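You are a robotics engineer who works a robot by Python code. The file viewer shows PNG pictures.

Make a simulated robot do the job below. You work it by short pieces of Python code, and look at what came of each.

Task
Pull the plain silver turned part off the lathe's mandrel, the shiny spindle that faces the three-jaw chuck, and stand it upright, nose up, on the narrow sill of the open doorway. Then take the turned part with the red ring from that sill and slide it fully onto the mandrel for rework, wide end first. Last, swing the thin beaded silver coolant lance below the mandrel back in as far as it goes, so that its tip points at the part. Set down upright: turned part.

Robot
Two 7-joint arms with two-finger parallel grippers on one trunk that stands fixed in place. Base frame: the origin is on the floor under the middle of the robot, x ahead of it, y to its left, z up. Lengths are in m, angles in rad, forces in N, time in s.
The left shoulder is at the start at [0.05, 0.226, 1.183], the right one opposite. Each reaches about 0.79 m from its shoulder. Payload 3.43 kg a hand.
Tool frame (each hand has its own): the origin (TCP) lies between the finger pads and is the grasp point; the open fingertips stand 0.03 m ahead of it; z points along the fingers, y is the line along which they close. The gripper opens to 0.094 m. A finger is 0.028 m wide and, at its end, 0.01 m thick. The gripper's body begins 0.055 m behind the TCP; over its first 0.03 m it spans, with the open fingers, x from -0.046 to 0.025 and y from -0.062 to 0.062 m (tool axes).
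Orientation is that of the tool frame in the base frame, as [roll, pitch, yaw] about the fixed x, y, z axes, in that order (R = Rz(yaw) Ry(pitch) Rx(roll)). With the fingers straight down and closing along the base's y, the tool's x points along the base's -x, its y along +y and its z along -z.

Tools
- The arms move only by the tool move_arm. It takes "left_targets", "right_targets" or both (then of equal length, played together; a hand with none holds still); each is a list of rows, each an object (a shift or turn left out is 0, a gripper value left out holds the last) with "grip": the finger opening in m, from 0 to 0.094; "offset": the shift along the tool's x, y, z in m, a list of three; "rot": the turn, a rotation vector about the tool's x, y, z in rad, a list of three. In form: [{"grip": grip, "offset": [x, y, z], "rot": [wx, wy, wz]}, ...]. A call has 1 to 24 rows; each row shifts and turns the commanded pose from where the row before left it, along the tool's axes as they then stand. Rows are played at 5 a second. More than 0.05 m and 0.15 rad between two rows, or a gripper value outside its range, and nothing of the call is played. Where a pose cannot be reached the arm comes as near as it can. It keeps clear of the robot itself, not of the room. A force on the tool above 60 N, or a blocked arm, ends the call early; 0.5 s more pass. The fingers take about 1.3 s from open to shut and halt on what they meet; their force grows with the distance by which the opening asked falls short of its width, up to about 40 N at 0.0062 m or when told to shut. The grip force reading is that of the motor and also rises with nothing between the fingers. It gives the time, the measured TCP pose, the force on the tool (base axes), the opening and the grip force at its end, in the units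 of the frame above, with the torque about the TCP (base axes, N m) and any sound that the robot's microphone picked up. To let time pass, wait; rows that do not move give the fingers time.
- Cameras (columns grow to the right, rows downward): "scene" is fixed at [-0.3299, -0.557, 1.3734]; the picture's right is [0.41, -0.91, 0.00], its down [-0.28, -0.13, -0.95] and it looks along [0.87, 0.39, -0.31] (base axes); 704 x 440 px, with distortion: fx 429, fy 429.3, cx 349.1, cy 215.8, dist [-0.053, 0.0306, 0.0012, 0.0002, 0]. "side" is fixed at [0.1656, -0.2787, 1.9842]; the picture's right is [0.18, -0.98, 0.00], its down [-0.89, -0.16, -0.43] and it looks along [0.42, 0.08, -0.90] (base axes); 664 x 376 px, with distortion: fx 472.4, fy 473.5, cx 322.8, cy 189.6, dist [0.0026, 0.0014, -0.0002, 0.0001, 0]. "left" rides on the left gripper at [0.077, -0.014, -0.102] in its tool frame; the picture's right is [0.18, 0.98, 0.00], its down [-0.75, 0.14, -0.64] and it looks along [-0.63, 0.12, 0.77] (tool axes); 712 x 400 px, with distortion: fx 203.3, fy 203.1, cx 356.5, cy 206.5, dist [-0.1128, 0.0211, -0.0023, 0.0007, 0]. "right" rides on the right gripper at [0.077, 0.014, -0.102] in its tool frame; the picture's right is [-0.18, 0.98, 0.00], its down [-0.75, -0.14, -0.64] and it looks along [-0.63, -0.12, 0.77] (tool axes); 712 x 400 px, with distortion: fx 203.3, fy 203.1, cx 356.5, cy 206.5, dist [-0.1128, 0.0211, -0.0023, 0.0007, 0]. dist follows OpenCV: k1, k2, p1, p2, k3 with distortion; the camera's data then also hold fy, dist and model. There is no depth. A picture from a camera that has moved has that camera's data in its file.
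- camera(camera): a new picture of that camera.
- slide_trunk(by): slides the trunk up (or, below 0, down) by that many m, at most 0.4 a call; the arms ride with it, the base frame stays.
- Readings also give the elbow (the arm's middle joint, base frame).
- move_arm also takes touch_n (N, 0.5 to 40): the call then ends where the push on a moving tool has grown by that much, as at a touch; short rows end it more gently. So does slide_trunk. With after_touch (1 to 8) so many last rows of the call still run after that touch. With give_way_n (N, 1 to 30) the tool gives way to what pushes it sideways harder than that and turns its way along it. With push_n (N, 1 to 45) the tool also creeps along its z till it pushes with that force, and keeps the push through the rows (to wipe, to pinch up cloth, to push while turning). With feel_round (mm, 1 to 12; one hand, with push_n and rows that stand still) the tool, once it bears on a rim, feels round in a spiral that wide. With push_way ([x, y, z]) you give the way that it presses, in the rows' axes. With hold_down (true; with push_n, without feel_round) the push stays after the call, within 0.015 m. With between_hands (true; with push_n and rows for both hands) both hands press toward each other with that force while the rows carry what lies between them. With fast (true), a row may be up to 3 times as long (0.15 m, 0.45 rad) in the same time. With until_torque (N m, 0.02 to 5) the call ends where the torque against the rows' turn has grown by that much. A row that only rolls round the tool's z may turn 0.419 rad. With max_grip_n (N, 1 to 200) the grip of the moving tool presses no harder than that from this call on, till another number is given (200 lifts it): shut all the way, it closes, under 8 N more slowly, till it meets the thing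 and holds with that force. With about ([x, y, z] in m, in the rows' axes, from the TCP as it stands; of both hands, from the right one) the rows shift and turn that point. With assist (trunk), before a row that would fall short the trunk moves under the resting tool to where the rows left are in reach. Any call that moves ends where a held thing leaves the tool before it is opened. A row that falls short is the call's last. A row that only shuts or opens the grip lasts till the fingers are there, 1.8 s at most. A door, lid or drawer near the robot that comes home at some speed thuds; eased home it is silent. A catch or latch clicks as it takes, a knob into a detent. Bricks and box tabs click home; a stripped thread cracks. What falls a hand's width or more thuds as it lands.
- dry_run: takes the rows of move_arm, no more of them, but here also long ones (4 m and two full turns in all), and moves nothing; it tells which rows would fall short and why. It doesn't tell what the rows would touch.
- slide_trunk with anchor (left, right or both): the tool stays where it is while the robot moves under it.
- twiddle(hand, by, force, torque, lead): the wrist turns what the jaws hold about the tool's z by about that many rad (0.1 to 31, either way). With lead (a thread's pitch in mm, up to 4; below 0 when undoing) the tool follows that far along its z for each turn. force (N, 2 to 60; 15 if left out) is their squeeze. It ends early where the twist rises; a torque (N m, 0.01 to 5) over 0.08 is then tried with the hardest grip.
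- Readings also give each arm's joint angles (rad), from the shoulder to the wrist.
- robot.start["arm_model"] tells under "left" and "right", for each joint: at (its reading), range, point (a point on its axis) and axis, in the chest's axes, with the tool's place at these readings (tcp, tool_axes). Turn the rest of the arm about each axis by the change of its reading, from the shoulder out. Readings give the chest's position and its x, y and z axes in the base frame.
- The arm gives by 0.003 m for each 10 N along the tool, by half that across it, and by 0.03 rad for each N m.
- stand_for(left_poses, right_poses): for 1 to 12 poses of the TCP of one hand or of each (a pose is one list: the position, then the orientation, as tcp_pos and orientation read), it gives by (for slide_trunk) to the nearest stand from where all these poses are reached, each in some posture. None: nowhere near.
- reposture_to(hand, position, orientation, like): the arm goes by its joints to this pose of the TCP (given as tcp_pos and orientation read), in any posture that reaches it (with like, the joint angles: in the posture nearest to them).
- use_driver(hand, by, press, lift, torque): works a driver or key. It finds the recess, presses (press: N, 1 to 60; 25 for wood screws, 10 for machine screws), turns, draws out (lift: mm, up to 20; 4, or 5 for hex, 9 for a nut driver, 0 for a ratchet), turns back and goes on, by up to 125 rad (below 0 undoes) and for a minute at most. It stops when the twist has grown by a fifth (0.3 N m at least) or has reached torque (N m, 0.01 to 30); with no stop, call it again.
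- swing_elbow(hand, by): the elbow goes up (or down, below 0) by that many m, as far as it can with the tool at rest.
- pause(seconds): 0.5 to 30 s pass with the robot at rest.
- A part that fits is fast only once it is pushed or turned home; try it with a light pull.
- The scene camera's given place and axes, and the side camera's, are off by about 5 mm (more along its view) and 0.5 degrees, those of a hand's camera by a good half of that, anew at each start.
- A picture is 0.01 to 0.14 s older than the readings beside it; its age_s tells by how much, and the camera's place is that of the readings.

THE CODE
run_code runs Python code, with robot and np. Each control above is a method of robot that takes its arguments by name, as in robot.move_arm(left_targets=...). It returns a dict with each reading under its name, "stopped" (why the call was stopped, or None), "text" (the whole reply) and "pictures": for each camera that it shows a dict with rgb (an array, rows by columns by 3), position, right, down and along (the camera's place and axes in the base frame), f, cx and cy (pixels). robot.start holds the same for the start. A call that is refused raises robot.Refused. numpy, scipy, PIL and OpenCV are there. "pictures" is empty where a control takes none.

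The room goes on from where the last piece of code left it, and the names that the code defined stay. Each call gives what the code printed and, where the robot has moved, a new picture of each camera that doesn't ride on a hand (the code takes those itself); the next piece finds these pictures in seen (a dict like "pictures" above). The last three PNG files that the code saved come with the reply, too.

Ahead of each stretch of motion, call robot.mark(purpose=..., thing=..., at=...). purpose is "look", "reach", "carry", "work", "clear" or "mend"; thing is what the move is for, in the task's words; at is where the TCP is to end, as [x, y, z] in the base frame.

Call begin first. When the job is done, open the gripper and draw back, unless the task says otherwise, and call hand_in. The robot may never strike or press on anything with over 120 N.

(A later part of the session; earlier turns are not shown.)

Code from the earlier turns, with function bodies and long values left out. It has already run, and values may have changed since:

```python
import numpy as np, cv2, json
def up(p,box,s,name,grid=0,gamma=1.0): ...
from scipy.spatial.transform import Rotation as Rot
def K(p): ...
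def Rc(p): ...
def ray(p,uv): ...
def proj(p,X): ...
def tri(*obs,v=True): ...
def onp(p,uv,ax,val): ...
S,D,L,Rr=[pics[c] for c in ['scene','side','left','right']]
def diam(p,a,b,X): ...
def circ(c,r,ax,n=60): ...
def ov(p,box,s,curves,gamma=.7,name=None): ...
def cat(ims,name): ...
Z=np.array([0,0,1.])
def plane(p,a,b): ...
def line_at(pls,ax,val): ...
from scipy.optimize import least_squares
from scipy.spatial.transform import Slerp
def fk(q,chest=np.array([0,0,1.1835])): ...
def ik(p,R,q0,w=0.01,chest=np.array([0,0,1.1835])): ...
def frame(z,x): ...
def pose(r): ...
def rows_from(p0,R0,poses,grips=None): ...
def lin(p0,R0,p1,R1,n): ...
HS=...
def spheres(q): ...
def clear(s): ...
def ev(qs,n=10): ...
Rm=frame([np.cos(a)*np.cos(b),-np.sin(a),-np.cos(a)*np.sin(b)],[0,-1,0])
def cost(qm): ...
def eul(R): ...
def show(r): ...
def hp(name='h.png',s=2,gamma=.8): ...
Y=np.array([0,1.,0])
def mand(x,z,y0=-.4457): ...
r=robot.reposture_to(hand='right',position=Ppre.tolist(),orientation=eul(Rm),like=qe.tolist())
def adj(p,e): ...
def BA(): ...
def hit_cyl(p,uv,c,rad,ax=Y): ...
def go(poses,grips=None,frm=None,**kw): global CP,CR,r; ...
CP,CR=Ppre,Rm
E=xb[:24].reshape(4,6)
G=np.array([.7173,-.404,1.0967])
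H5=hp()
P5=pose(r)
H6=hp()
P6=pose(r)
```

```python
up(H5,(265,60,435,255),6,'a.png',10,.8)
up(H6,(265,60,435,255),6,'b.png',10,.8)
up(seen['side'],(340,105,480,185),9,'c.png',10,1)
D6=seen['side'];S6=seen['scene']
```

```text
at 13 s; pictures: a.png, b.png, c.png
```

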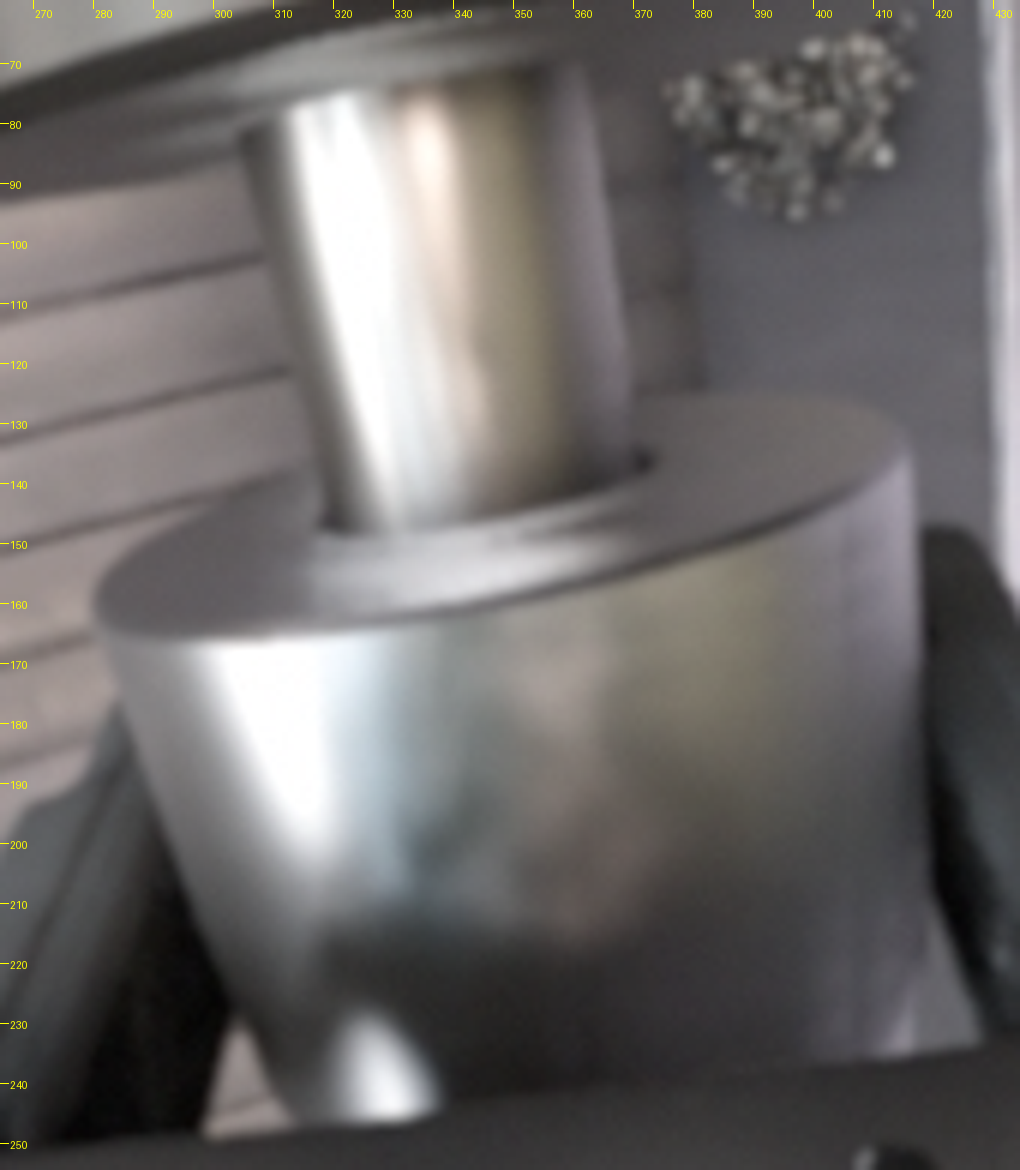

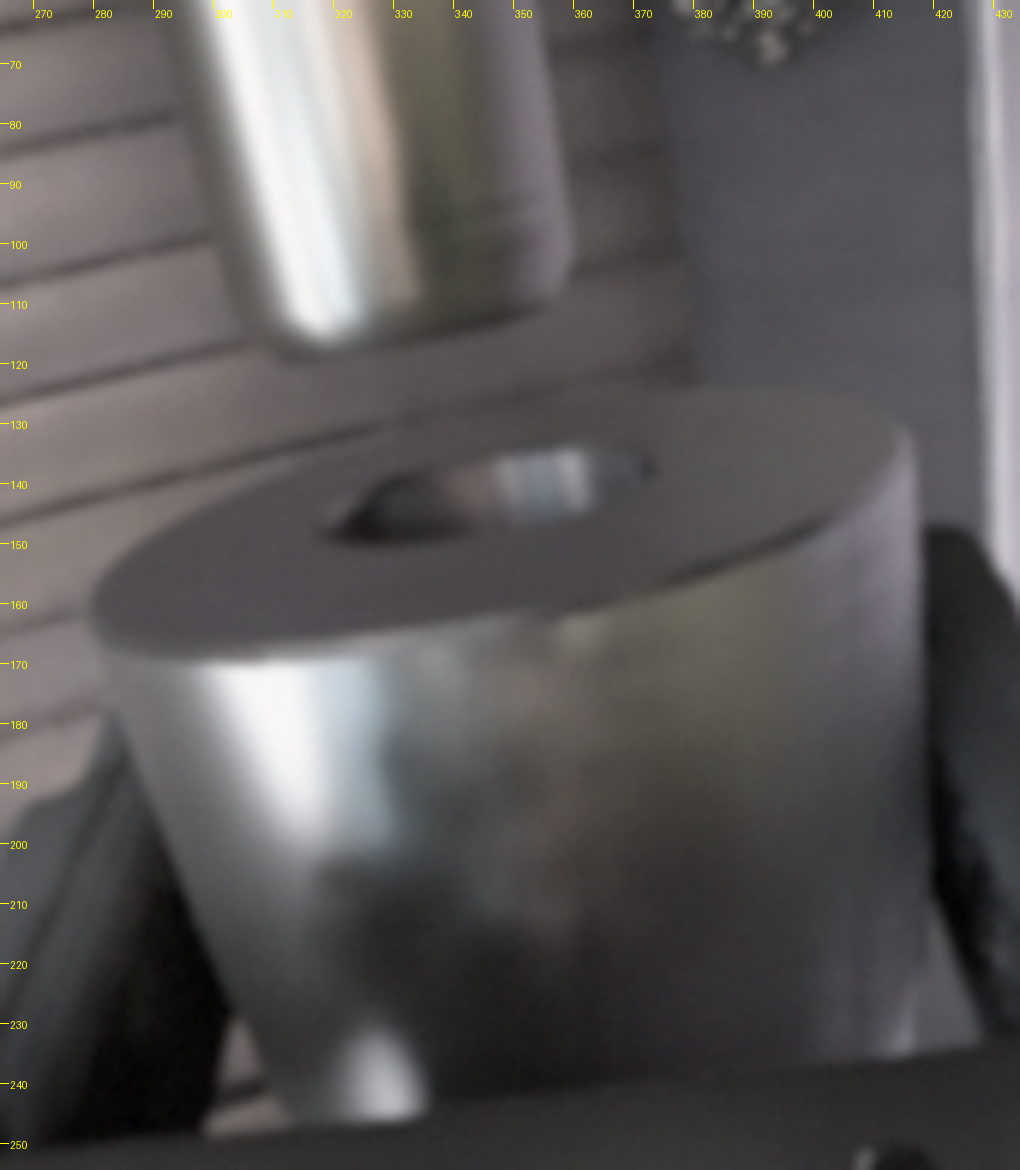

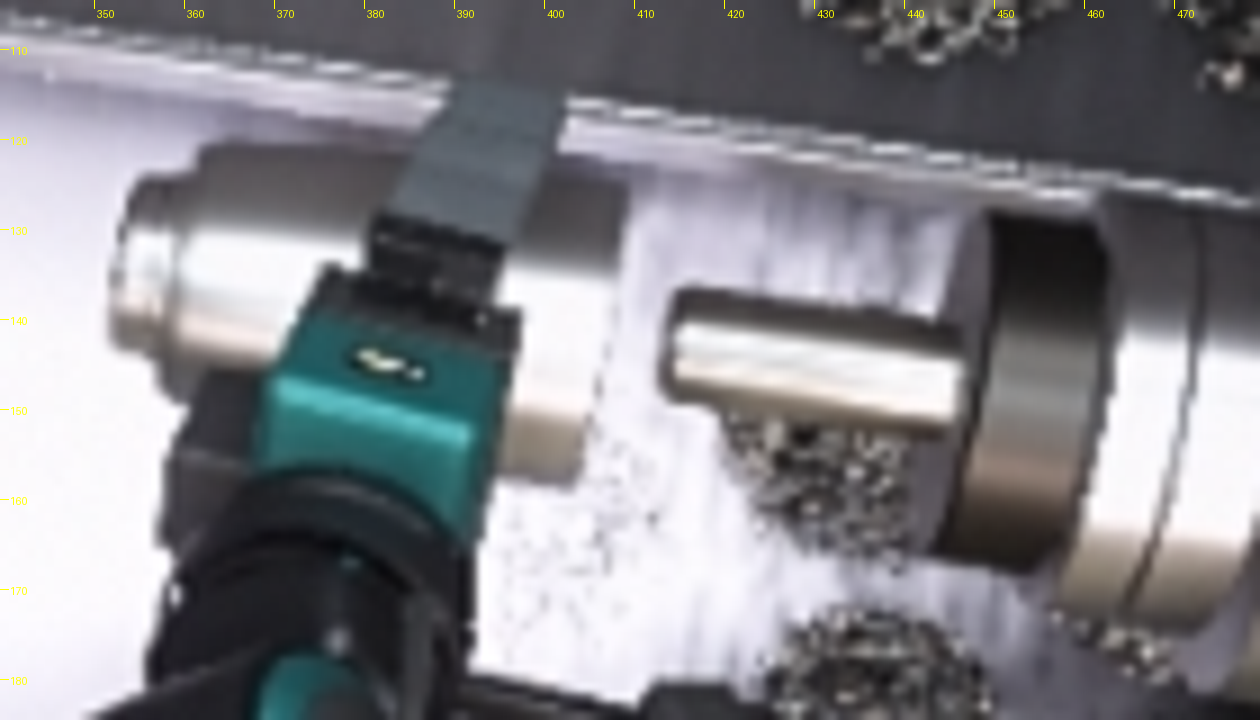

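```python
def fit_part(p,PR,rim,sil,rad=.0378,c0=(.037,0,.006),bore=None):
    P,R=PR;rays=lambda L_:[(R.T@(o-P),R.T@d) for o,d in [ray(p,uv) for uv in L_]]
    rs=rays(sil)
    def f(x):
        c=x[:3];ax=np.array([1,x[3],x[4]]);ax/=np.linalg.norm(ax);res=[]
        uv=proj(p,P+circ(c,rad,ax,361)@R.T)
        for q in rim:
            q=np.array(q);i=np.argmin(np.linalg.norm((uv[1:]+uv[:-1])/2-q,axis=1));t=uv[i+1]-uv[i];t/=np.linalg.norm(t);w=q-uv[i];res.append(t[0]*w[1]-t[1]*w[0])
        for o,d in rs:
            n=np.cross(d,ax);n/=np.linalg.norm(n);res.append((abs(n@(c-o))-rad)/.11*203)
        return res
    s=least_squares(f,np.r_[c0,0,.17],x_scale=[.001]*3+[.01]*2);c=s.x[:3];ax=np.array([1,s.x[3],s.x[4]]);ax/=np.linalg.norm(ax)
    print('tool c',c.round(4),'ax',ax.round(3),'| base c',(P+R@c).round(4),'ax',(R@ax).round(3),'rms',np.std(s.fun).round(2))
    if bore:
        B=[o+d*((c-o)@ax)/(d@ax) for o,d in rays(bore)];print('bore',np.linalg.norm(B[0]-B[1]).round(4),np.mean(B,0).round(4))
    return c,ax
c5,a5=fit_part(H5,P5,[(280,160),(286,165),(300,166.3),(320,165),(345,160.7),(375,153),(400,144.5),(413,137),(415,131),(405,125.8),(390,124.7),(375,125.3),(312,138.7),(298,144.5),(286,152)],[(284,174),(297,214),(417.7,150),(419.3,200)],bore=[(317,147.3),(373.5,136.3)])
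c6,a6=fit_part(H6,P6,[(279,161),(286,167.8),(300,169.3),(320,168),(345,164),(375,156.3),(400,147.3),(413,138),(415,131),(405,125.3),(390,123.8),(312,137.7),(298,143.8),(286,151.5)],[(283.3,174),(297,214),(418,150),(419.5,200)],bore=[(317.5,148.3),(373.7,137)])
def fit_pin(obs,rad=None):
    def f(x):
        res=[]
        for p,uvs in obs:
            for uv in uvs:
                o,d=ray(p,uv);n=np.cross(d,Y);n/=np.linalg.norm(n);res.append((abs(n@(np.array([x[0],0,x[1]])-o))-rad)/.11*203)
        return res
    s=least_squares(f,[.7175,1.0965],x_scale=.001);print('pin',s.x.round(4),np.std(s.fun).round(2));return s.x
pin5=[(305.3,88),(315.5,133),(362,75),(369.7,122)];pin6=[(291.3,64),(301,104),(354,64),(360,98)]
fit_pin([(H5,pin5)],.014);fit_pin([(H6,pin6)],.014)
print(hit_cyl(H6,(333,116.5),np.array([.7175,0,1.0965]),.012),hit_cyl(H5,(333,73.5),np.array([.7175,0,1.0965]),.014))
```

```text
tool c [0.038  0.0003 0.0085] ax [ 0.986 -0.002  0.168] | base c [ 0.7187 -0.4089  1.0956] ax [-0.009 -1.     0.015] rms 0.64
bore 0.0317 [ 0.0384 -0.0001  0.0065]
tool c [0.0368 0.0021 0.0073] ax [ 0.989 -0.005  0.145] | base c [ 0.7195 -0.3589  1.0913] ax [-0.028 -0.999  0.022] rms 0.6
bore 0.0311 [0.0373 0.0021 0.0045]
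pin [0.7136 1.0974] 0.39
pin [0.7144 1.0961] 0.26
[ 0.70570225 -0.37391261  1.09869388] [ 0.70385352 -0.44101797  1.09962629]
at 13 s; pictures: none, as the robot has not moved
```

```python
from math import comb
def bez(pts,R0,R1,n,r0=0,r1=1,ease=True):
    pts=np.array(pts,float);m=len(pts)-1;T=np.linspace(0,1,400)
    B=sum(comb(m,i)*np.outer(T**i*(1-T)**(m-i),pts[i]) for i in range(m+1))
    s=np.r_[0,np.cumsum(np.linalg.norm(np.diff(B,axis=0),axis=1))];s/=s[-1]
    sl=Slerp([0,1],Rot.from_matrix([R0,R1]));out=[]
    for u in np.linspace(0,1,n+1)[1:]:
        if ease: u=.35*u+.65*(3*u*u-2*u**3)
        out.append((np.array([np.interp(u,s,B[:,k]) for k in range(3)]),sl(np.clip((u-r0)/(r1-r0),0,1)).as_matrix()))
    return out
knob=np.array([.5574,-.4232,1.0428]);tip=np.array([.5679,-.3946,1.006]);RED=np.array([.4451,-.1899,.748])
def chk(path,held=None,dry=True):
    rows=rows_from(CP,CR,path);print('max step',max(np.linalg.norm(x['offset']) for x in rows).round(3),max(np.linalg.norm(x['rot']) for x in rows).round(3))
    out=[]
    for P,R in path:
        s=[np.r_[P+R@h[:3],h[3]] for h in HS]
        if held is not None: s+=[np.r_[P+R@(held[0]-held[1]*d),.046] for d in (.025,.06,.095)]
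        s=np.array(s)
        out.append([min((np.linalg.norm(s[:,:3]-o,axis=1)-s[:,3]).min() for o in obs)-rr for obs,rr in (([knob,tip,np.array([.6,-.44,.96]),np.array([.607,-.465,.983])],.01),([RED+Z*d for d in (.02,.06,.1)],.04),([np.array([.7175,y,1.0965]) for y in (-.385,-.41,-.44)],.015))])
    print('clear lance/red/pin',np.round(out,3).T)
    if dry: print(robot.dry_run(right_targets=rows)['text'])
a_=np.arcsin(.152)
Rs=frame([np.cos(a_),0,-np.sin(a_)],[0,0,-1])
PL=np.array([.456,-.308,.747])
Tpl=PL-Rs@c6;print(Tpl)
path=bez([CP,CP+[-.03,.07,0],Tpl+[.03,.05,.24],Tpl+Z*.13,Tpl+Z*.03],CR,Rs,18,0.03,.88)
chk(path,(c6,a6))
```

```text
[ 0.45439437 -0.31009248  0.78452518]
max step 0.032 0.139
clear lance/red/pin [[0.06  0.055 0.05  0.047 0.052 0.063 0.061 0.057 0.05  0.041 0.05  0.071
  0.094 0.101 0.11  0.121 0.131 0.139]
 [0.231 0.22  0.205 0.187 0.167 0.146 0.125 0.104 0.085 0.066 0.046 0.028
  0.015 0.006 0.002 0.003 0.007 0.005]
 [0.    0.013 0.028 0.045 0.062 0.073 0.091 0.113 0.14  0.17  0.2   0.218
  0.234 0.249 0.263 0.275 0.285 0.292]]
every row is in reach
at 13 s; pictures: scene, side
```

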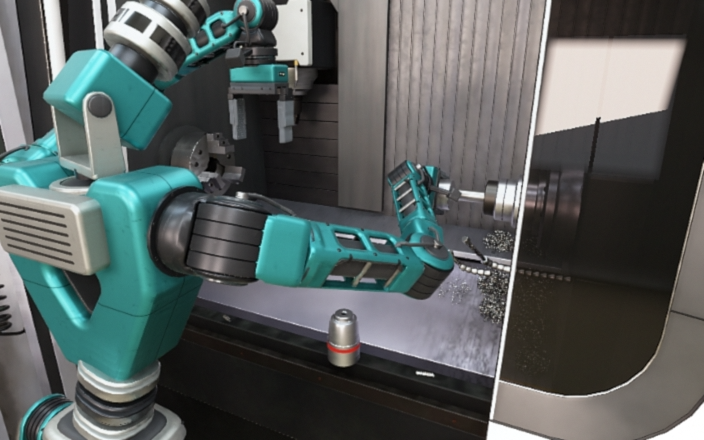

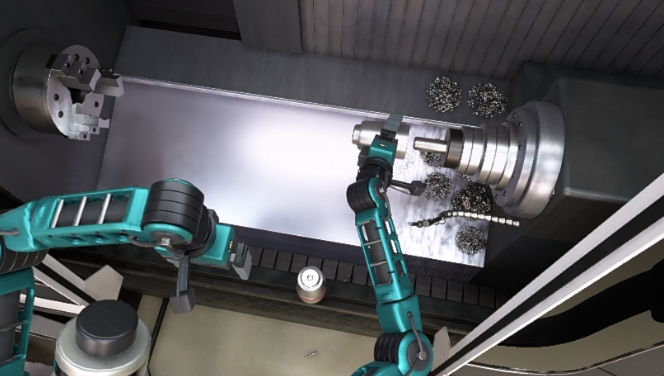

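```python
PL=np.array([.456,-.311,.747]);Tpl=PL-Rs@c6
path=bez([CP,CP+[-.03,.08,0],Tpl+[.03,.02,.25],Tpl+[0,-.008,.15],Tpl+Z*.035],CR,Rs,18,0.03,.85)
chk(path,(c6,a6),dry=False)
robot.mark(purpose='carry',thing='plain silver turned part',at=Tpl.tolist())
go(path)
H7=hp(gamma=.6);P7=pose(r)
```

```text
max step 0.032 0.144
clear lance/red/pin [[0.06  0.056 0.05  0.047 0.05  0.062 0.054 0.046 0.039 0.028 0.039 0.064
  0.083 0.092 0.104 0.116 0.126 0.134]
 [0.232 0.221 0.206 0.189 0.17  0.15  0.131 0.113 0.096 0.078 0.059 0.043
  0.029 0.019 0.011 0.008 0.009 0.009]
 [0.    0.013 0.028 0.044 0.06  0.069 0.086 0.109 0.137 0.167 0.194 0.212
  0.228 0.244 0.259 0.271 0.281 0.288]]
stopped None t 16.8 pos [0.4571, -0.3146, 0.8158] ori [3.135, 1.417, 3.136] F [1.0, 0.5, -5.4] T [0.01, -0.01, 0.0] w 0.08 gf 39.7 q [-0.319, 0.298, 0.035, 1.765, -0.328, -0.037, 0.628] elb [-0.0228, -0.3169, 0.9028] chest [0.0013, -0.0005, 1.1838]
at 17 s; pictures: scene, side, h.png
```

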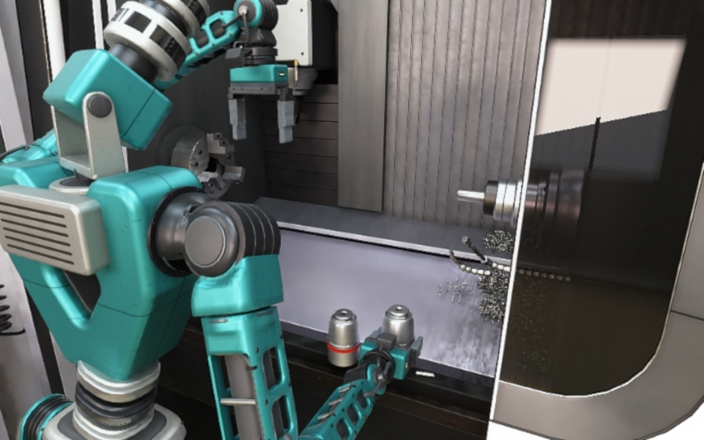

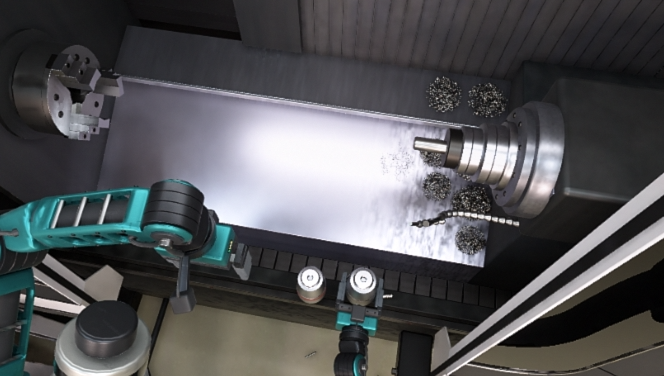

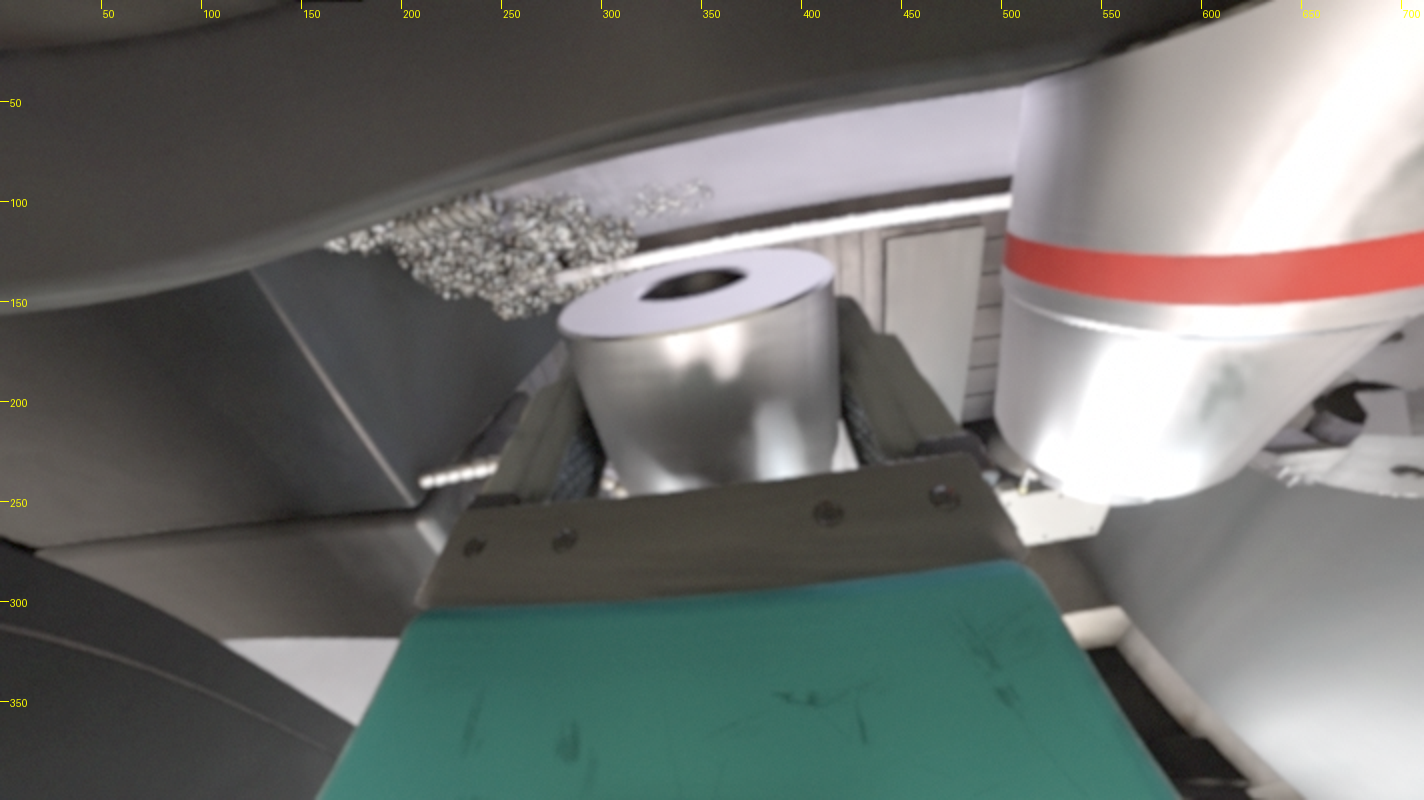

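```python
S7=adj(seen['scene'],E[0]);D7=adj(seen['side'],E[1])
Sa,Da,La,Ra=[adj(p,e) for p,e in zip((S,D,L,Rr),E)]
print('inner',line_at([plane(Da,(252,265),(458,301.5)),plane(Sa,(290,331),(449,375.5)),plane(La,(210,106.5),(450,150)),plane(Ra,(310,175),(470,149)),plane(H7,(260,91),(480,46))],1,-.3))
print('outer',line_at([plane(Da,(252,279.7),(458,318.5)),plane(Sa,(290,343),(449,390)),plane(La,(210,92),(450,137.5)),plane(Ra,(310,162),(470,137))],1,-.3))
print(H7['position'],onp(H7,(350,63.5),0,.482),onp(H7,(350,57),0,.44))
up(S7,(315,290,450,400),8,'a.png',10,.7);up(D7,(285,250,405,340),9,'b.png',10,.7);up(H7,(470,0,712,270),4,'c.png',10,1)
```

```text
inner [ 0.48206744 -0.3         0.74553835]
outer [ 0.43904612 -0.3         0.74276669]
[ 0.3437 -0.2993  0.7562] [ 0.482      -0.30452009  0.74222195] [ 0.44       -0.3024878   0.74418477]
at 17 s; pictures: a.png, b.png, c.png
```

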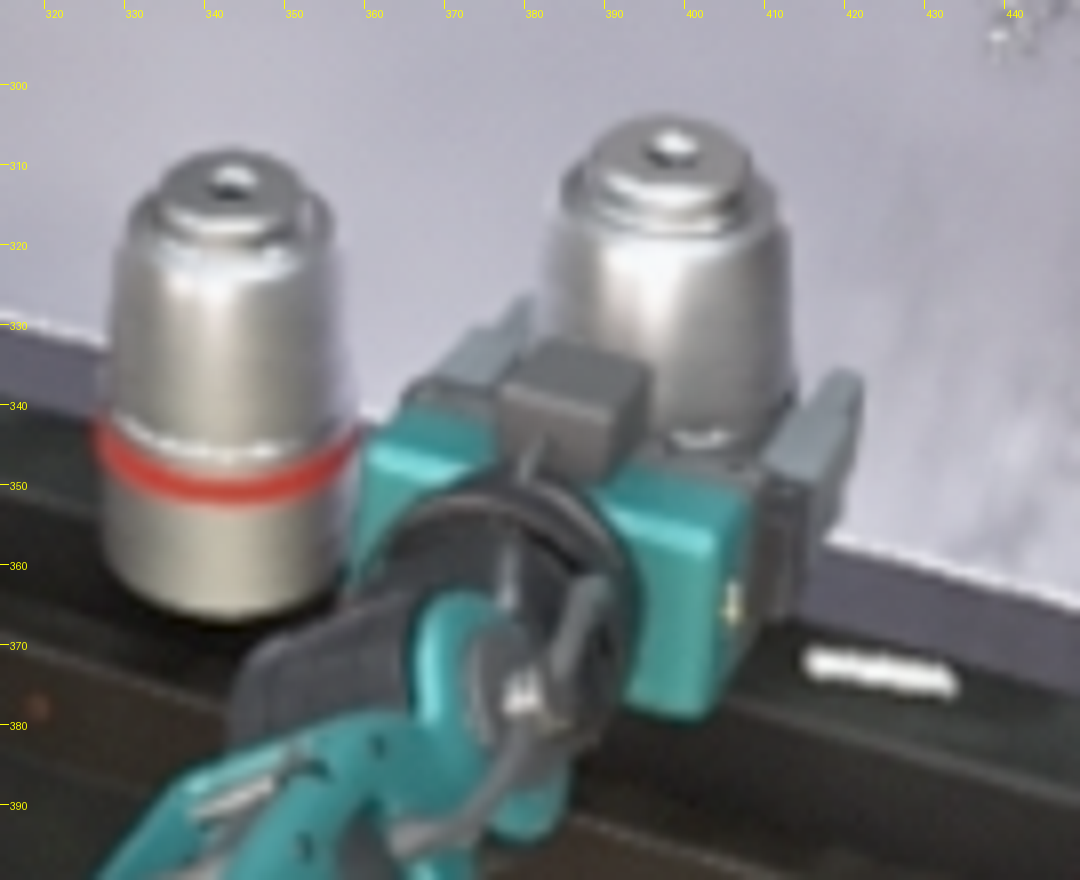

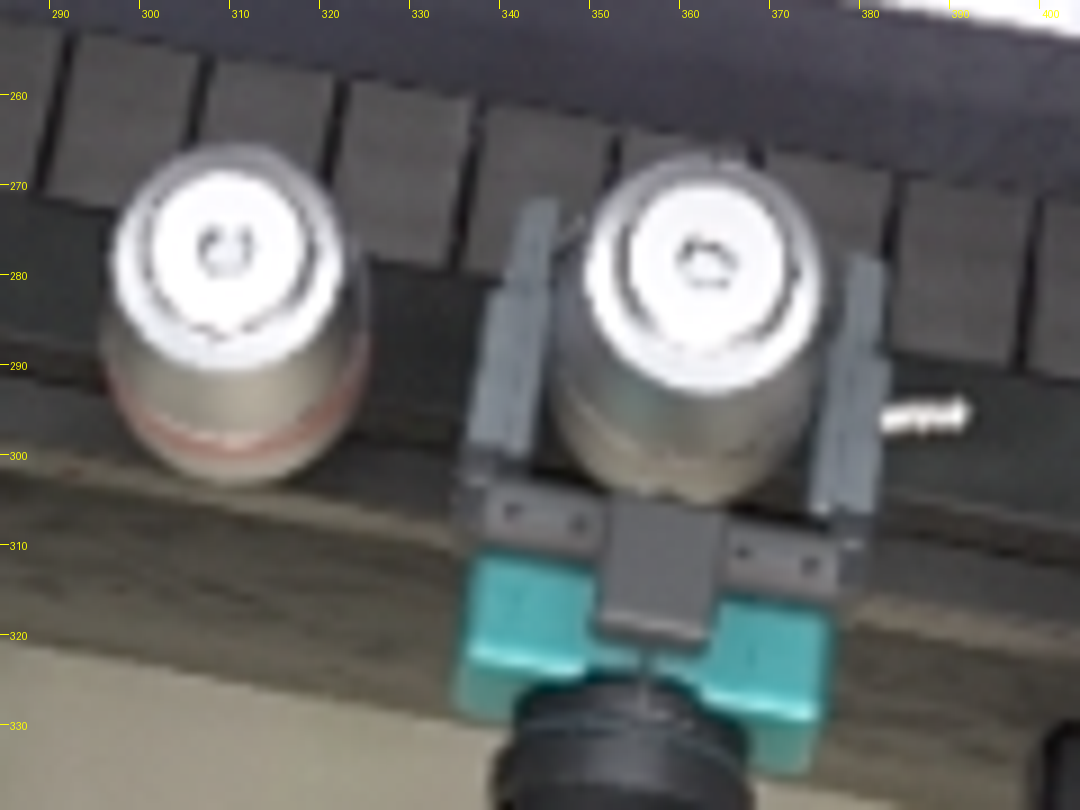

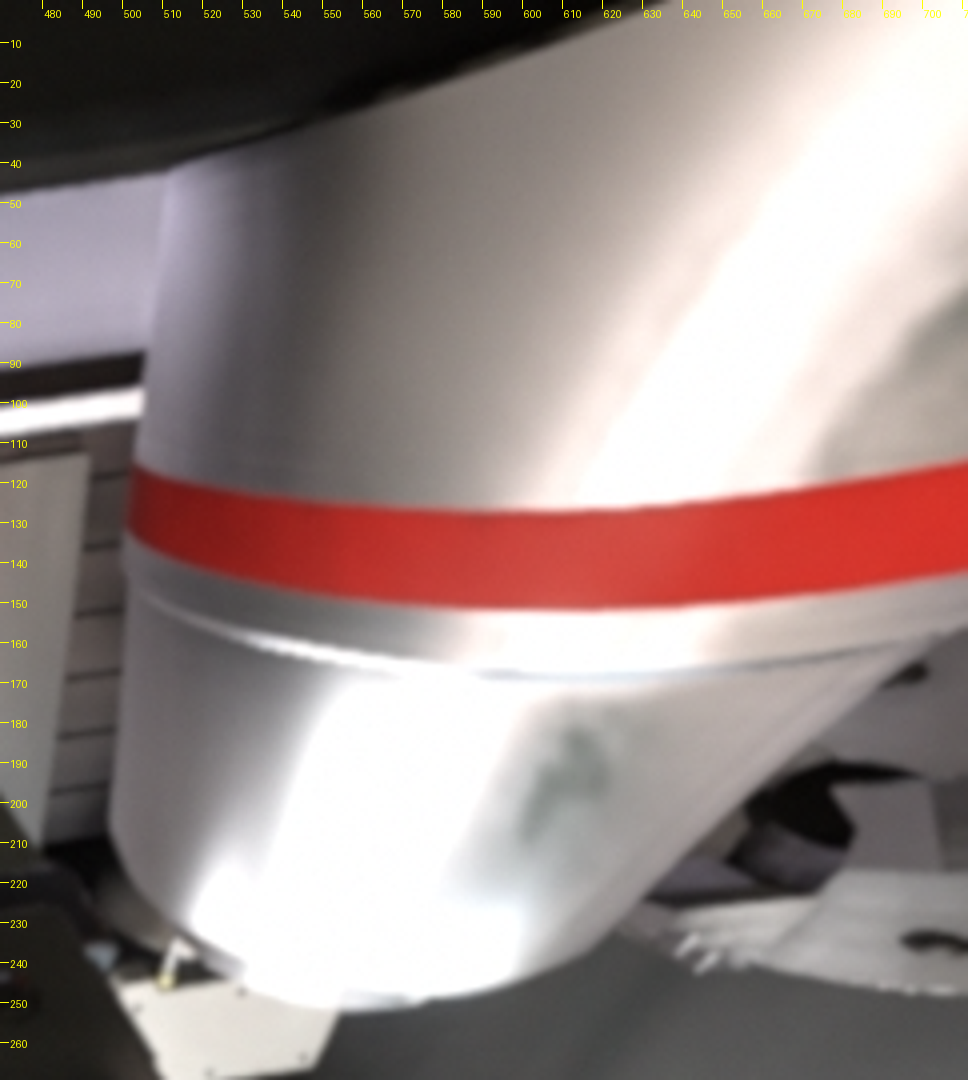

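```python
tri((S7,(398.3,308.5)),(D7,(363,279)));tri((S7,(343.4,312.8)),(D7,(309.5,277.3)));print(P7[0]+P7[1]@c6)
T=np.array([Tpl[0]-.001,Tpl[1],0])
go([(T+Z*z_,Rs) for z_ in (.808,.798,.792,.789,.786,.784,.782,.780,.778)],touch_n=5)
H8=hp(gamma=.6);P8=pose(r);print(P8[0]+P8[1]@c6)
```

```text
[ 0.4535 -0.3155  0.9008] [[-0.2, 0.0], [0.1, -0.1]]
[ 0.4449 -0.1901  0.8641] [[-0.1, -0.0], [0.1, -0.1]]
[ 0.45865858 -0.31246818  0.77827505]
clock: 20.0
left_tcp_pos: [0.3398, -0.0663, 1.287]
left_orientation: [-3.14, -0.001, -3.139]
left_wrist_force: [0.2, -0.7, 0.7]
left_ft_torque: [0.01, 0.0, -0.01]
left_width: 0.0939
left_grasp_force: 0.0
left_joint angles: [2.164, -0.023, -1.292, 1.264, -1.042, 1.955, -1.662]
left_elbow: [0.3018, 0.1983, 1.3564]
right_tcp_pos: [0.4542, -0.314, 0.7821]
right_orientation: [3.121, 1.422, 3.125]
right_wrist_force: [-1.3, 0.6, -0.4]
right_ft_torque: [0.05, -0.08, -0.05]
right_width: 0.08
right_grasp_force: 40.0
right_joint angles: [-0.29, 0.229, 0.059, 1.621, -0.353, 0.093, 0.588]
right_elbow: [-0.
stopped stopped in row 9 (right hand): the force on the tool changed by as much as was asked; the commanded pose now lies on the row's line, as far along as the tool got t 20.0 pos [0.4542, -0.314, 0.7821] ori [3.121, 1.422, 3.125] F [-1.3, 0.6, -0.4] T [0.05, -0.08, -0.05] w 0.08 gf 40.0 q [-0.29, 0.229, 0.059, 1.621, -0.353, 0.093, 0.588] elb [-0.0164, -0.2951, 0.8943] chest [-0.0001, -0.0009, 1.1837]
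[ 0.45594086 -0.31178642  0.7445878 ]
at 20 s; pictures: scene, side, h.png
```

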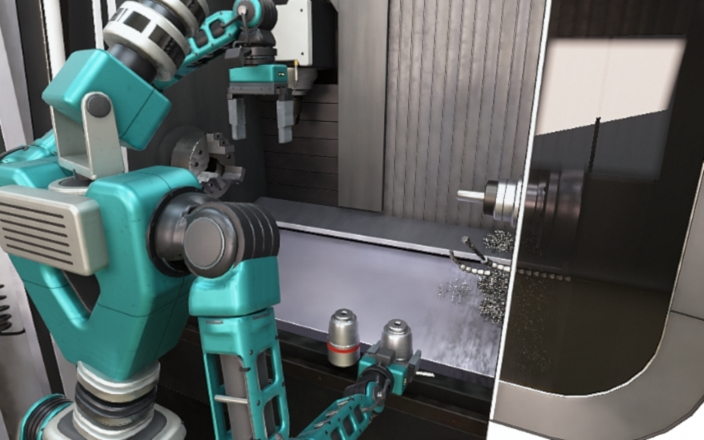

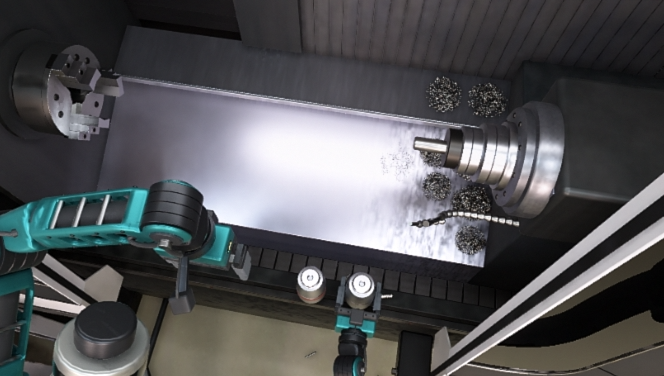

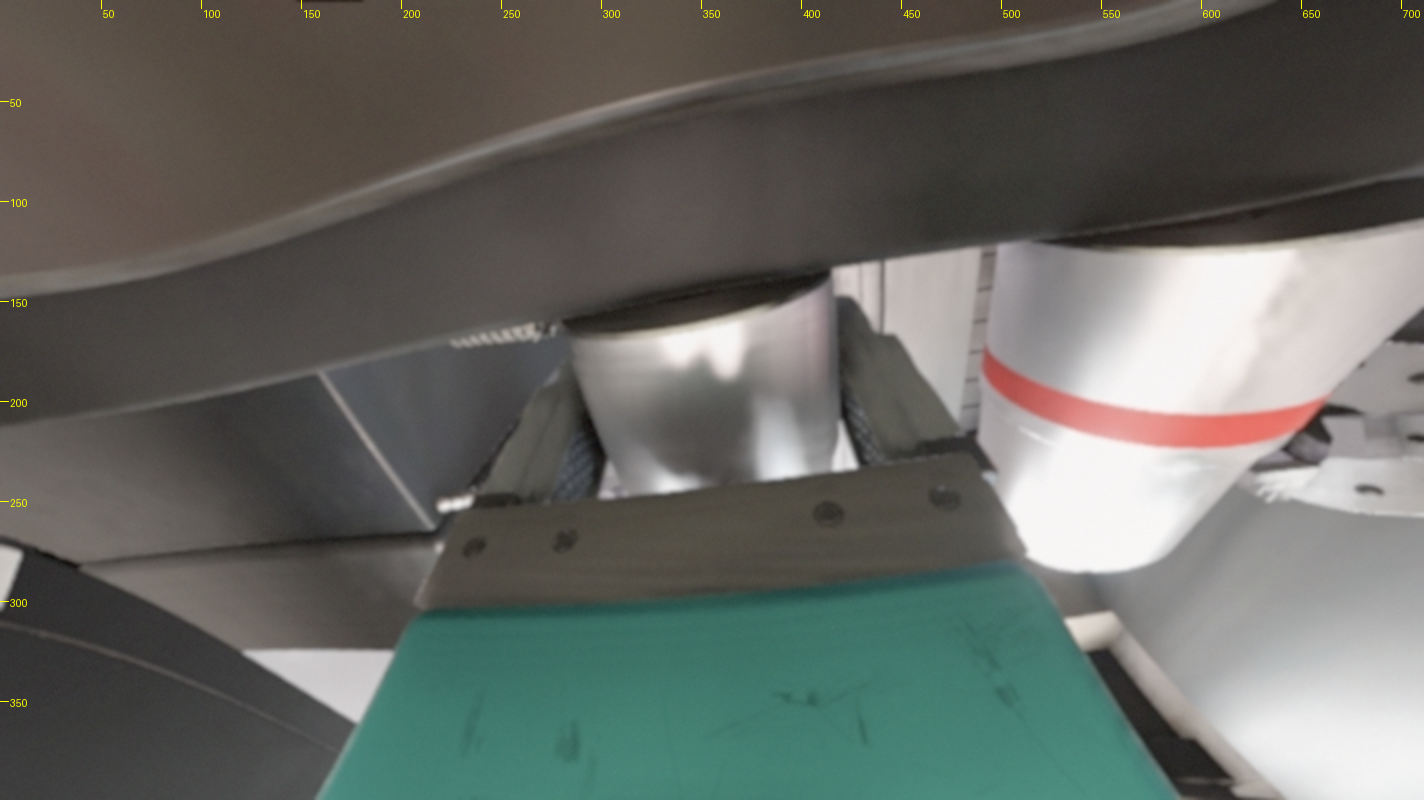

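```python
CP=T+Z*.7821;CR=Rs
robot.mark(purpose='clear',thing='plain silver turned part',at=[.365,-.30,.786])
go([(CP,CR)],[.094])
H9=hp(gamma=.6);P9=pose(r)
```

```text
stopped None t 20.8 pos [0.4537, -0.3146, 0.7811] ori [3.123, 1.422, 3.126] F [-0.1, 0.7, -0.3] T [0.02, 0.05, 0.0] w 0.0941 gf 0.2 q [-0.293, 0.229, 0.061, 1.623, -0.351, 0.094, 0.588] elb [-0.0164, -0.2967, 0.8907] chest [0.0, -0.0009, 1.1838]
at 21 s; pictures: scene, side, h.png
```

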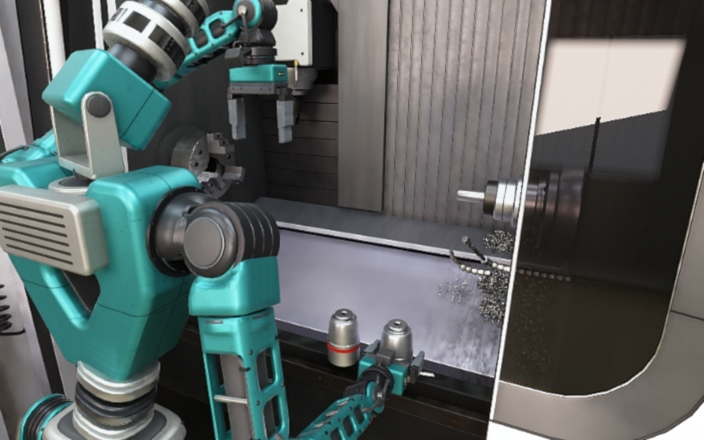

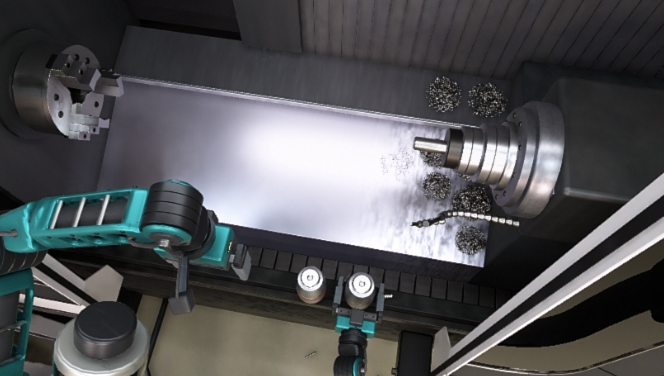

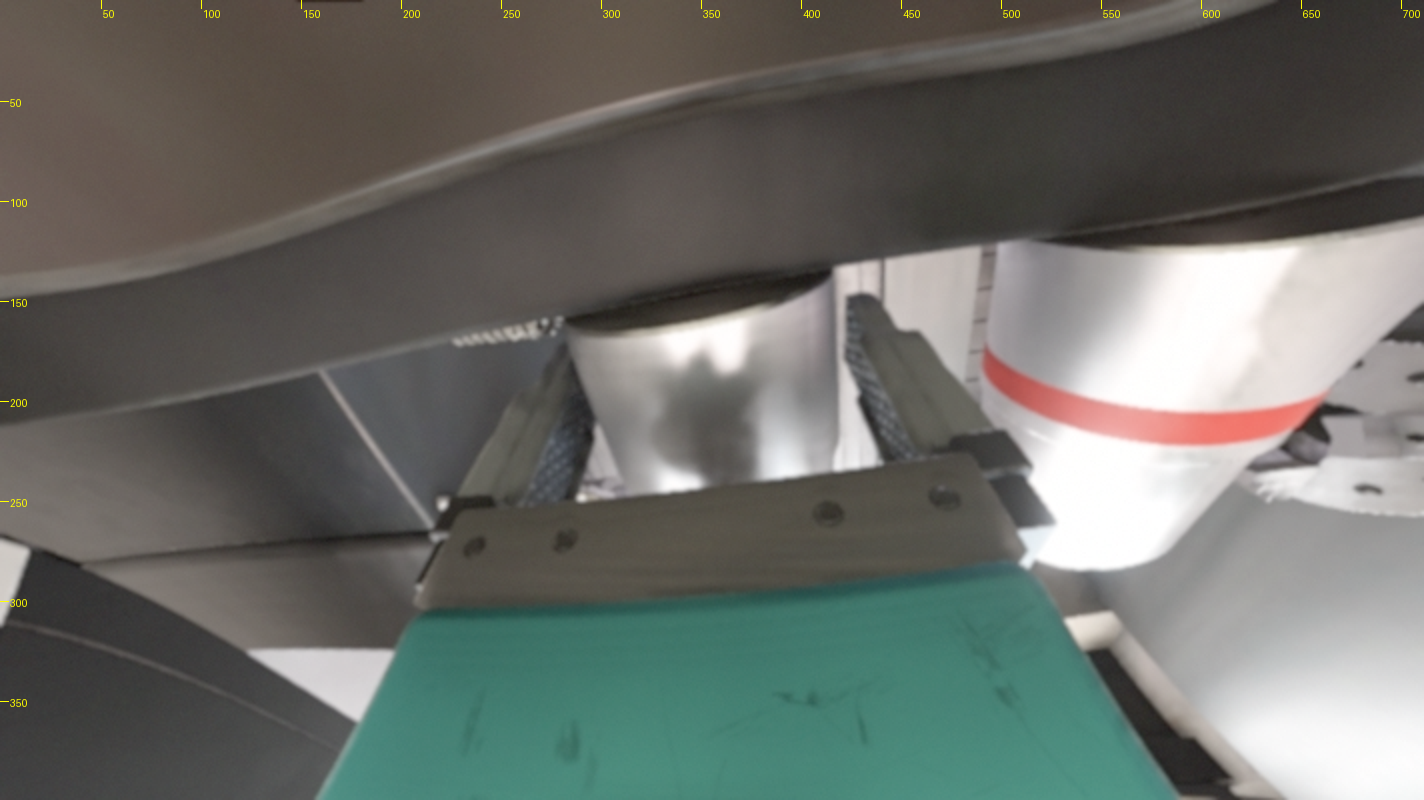

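```python
a=np.radians(10);Rs2=frame([np.cos(a),0,-np.sin(a)],[0,0,-1])
y0=CP[1]
pts=[(.447,y0,.783),(.432,y0,.785),(.412,y0,.787),(.39,y0,.789),(.369,y0+.003,.79),(.355,y0+.018,.79),(.35,y0+.042,.79),(.35,y0+.07,.79),(.353,y0+.096,.789),(.361,y0+.114,.788),(.372,-.191,.787),(.382,-.19,.786)]
sl=Slerp([0,1],Rot.from_matrix([CR,Rs2]))
path=[(np.array(p),sl((i+1)/len(pts)).as_matrix()) for i,p in enumerate(pts)]
d=robot.dry_run(right_targets=rows_from(CP,CR,path+[(np.array([.445,-.19,.781]),Rs2)]))['text'];print(d)
if 'every row' in d:
    robot.mark(purpose='clear',thing='plain silver turned part',at=list(pts[4]))
    go(path[:5])
    robot.mark(purpose='reach',thing='turned part with the red ring',at=[.445,-.19,.781])
    go(path[5:])
    H10=hp(gamma=.7);P10=pose(r)
```

```text
every row is in reach
stopped None t 22.2 pos [0.3704, -0.3087, 0.7896] ori [-3.133, 1.414, -3.13] F [-0.9, -0.1, 0.2] T [0.0, -0.04, 0.02] w 0.0941 gf 0.0 q [-0.567, 0.18, 0.131, 1.831, -0.346, 0.152, 0.557] elb [-0.0942, -0.283, 0.9203] chest [-0.0001, -0.0009, 1.1838]
stopped None t 25.3 pos [0.3813, -0.1907, 0.7863] ori [3.128, 1.401, 3.13] F [0.2, -0.1, 0.3] T [0.02, -0.03, -0.02] w 0.0941 gf 0.1 q [-0.525, -0.054, -0.07, 1.836, 0.466, 0.101, -0.538] elb [-0.0852, -0.2071, 0.9136] chest [-0.0002, -0.0005, 1.1829]
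at 25 s; pictures: scene, side, h.png
```

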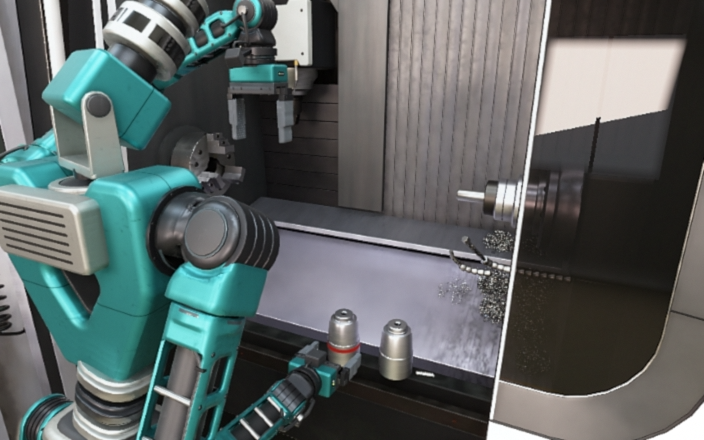

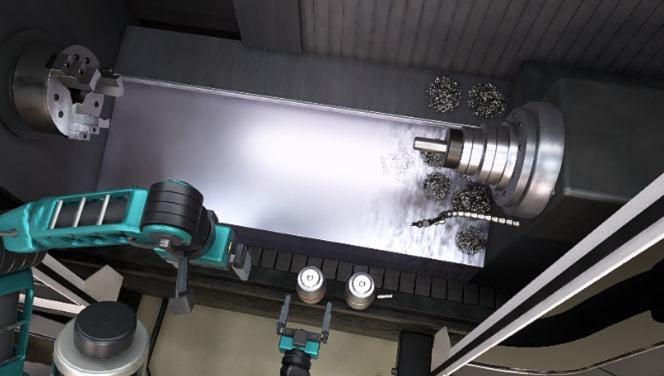

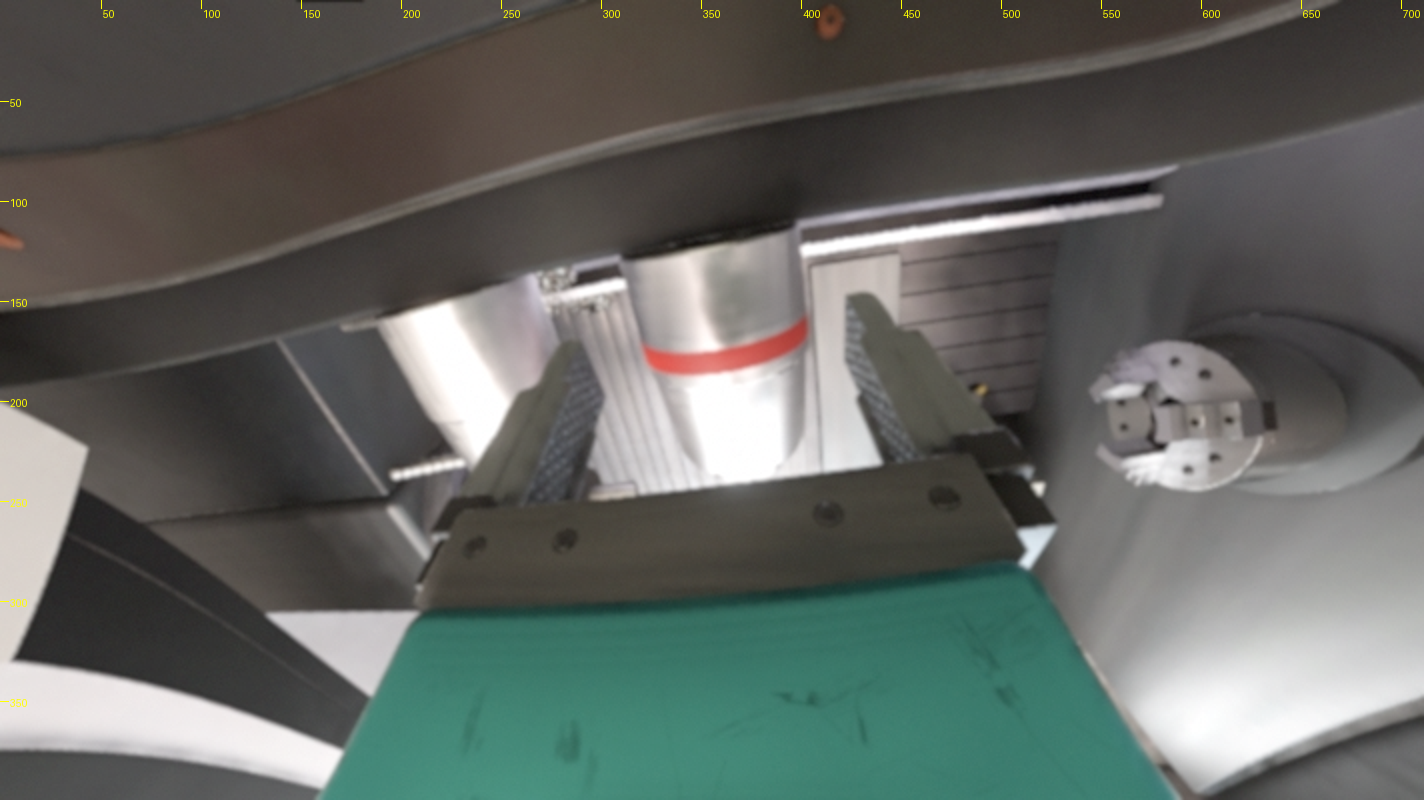

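```python
def fit_vert(obs,rad=.0378,x0=(.445,-.19)):
    def f(x):
        res=[]
        for p,uvs in obs:
            for uv in uvs:
                o,d=ray(p,uv);n=np.cross(d,Z);n/=np.linalg.norm(n);res.append((abs(n@(np.array([x[0],x[1],0])-o))-rad)*1000)
        return res
    s=least_squares(f,x0,x_scale=.001);print('vert',s.x.round(4),np.round(s.fun,2));return s.x
fit_vert([(H10,[(310,131),(321,172),(399,115),(403,160)])])
fit_vert([(H10,[(310,131),(321,172),(399,115),(403,160)]),(H7,[(510,48),(503,112)]),(H9,[(498,124),(492,172)])])
fit_vert([(H9,[(285,172),(298,214),(416.5,140),(419,200)])],x0=(.455,-.313))
S10=adj(seen['scene'],E[0]);D10=adj(seen['side'],E[1])
c=np.array([.445,-.19,0])
ov(H10,(280,90,440,250),6,[circ(c+Z*.744,.0378,Z),circ(c+Z*.797,.0378,Z)],1,'a.png')
up(H10,(280,90,440,250),6,'b.png',10)
```

```text
vert [ 0.4493 -0.1891] [-0.18  0.18 -0.01  0.01]
vert [ 0.4483 -0.1889] [-0.32  0.03 -0.27 -0.25 -0.53 -0.6   0.54  0.31]
vert [ 0.456  -0.3138] [-0.87  0.86  0.   -0.03]
at 25 s; pictures: a.png, b.png
```

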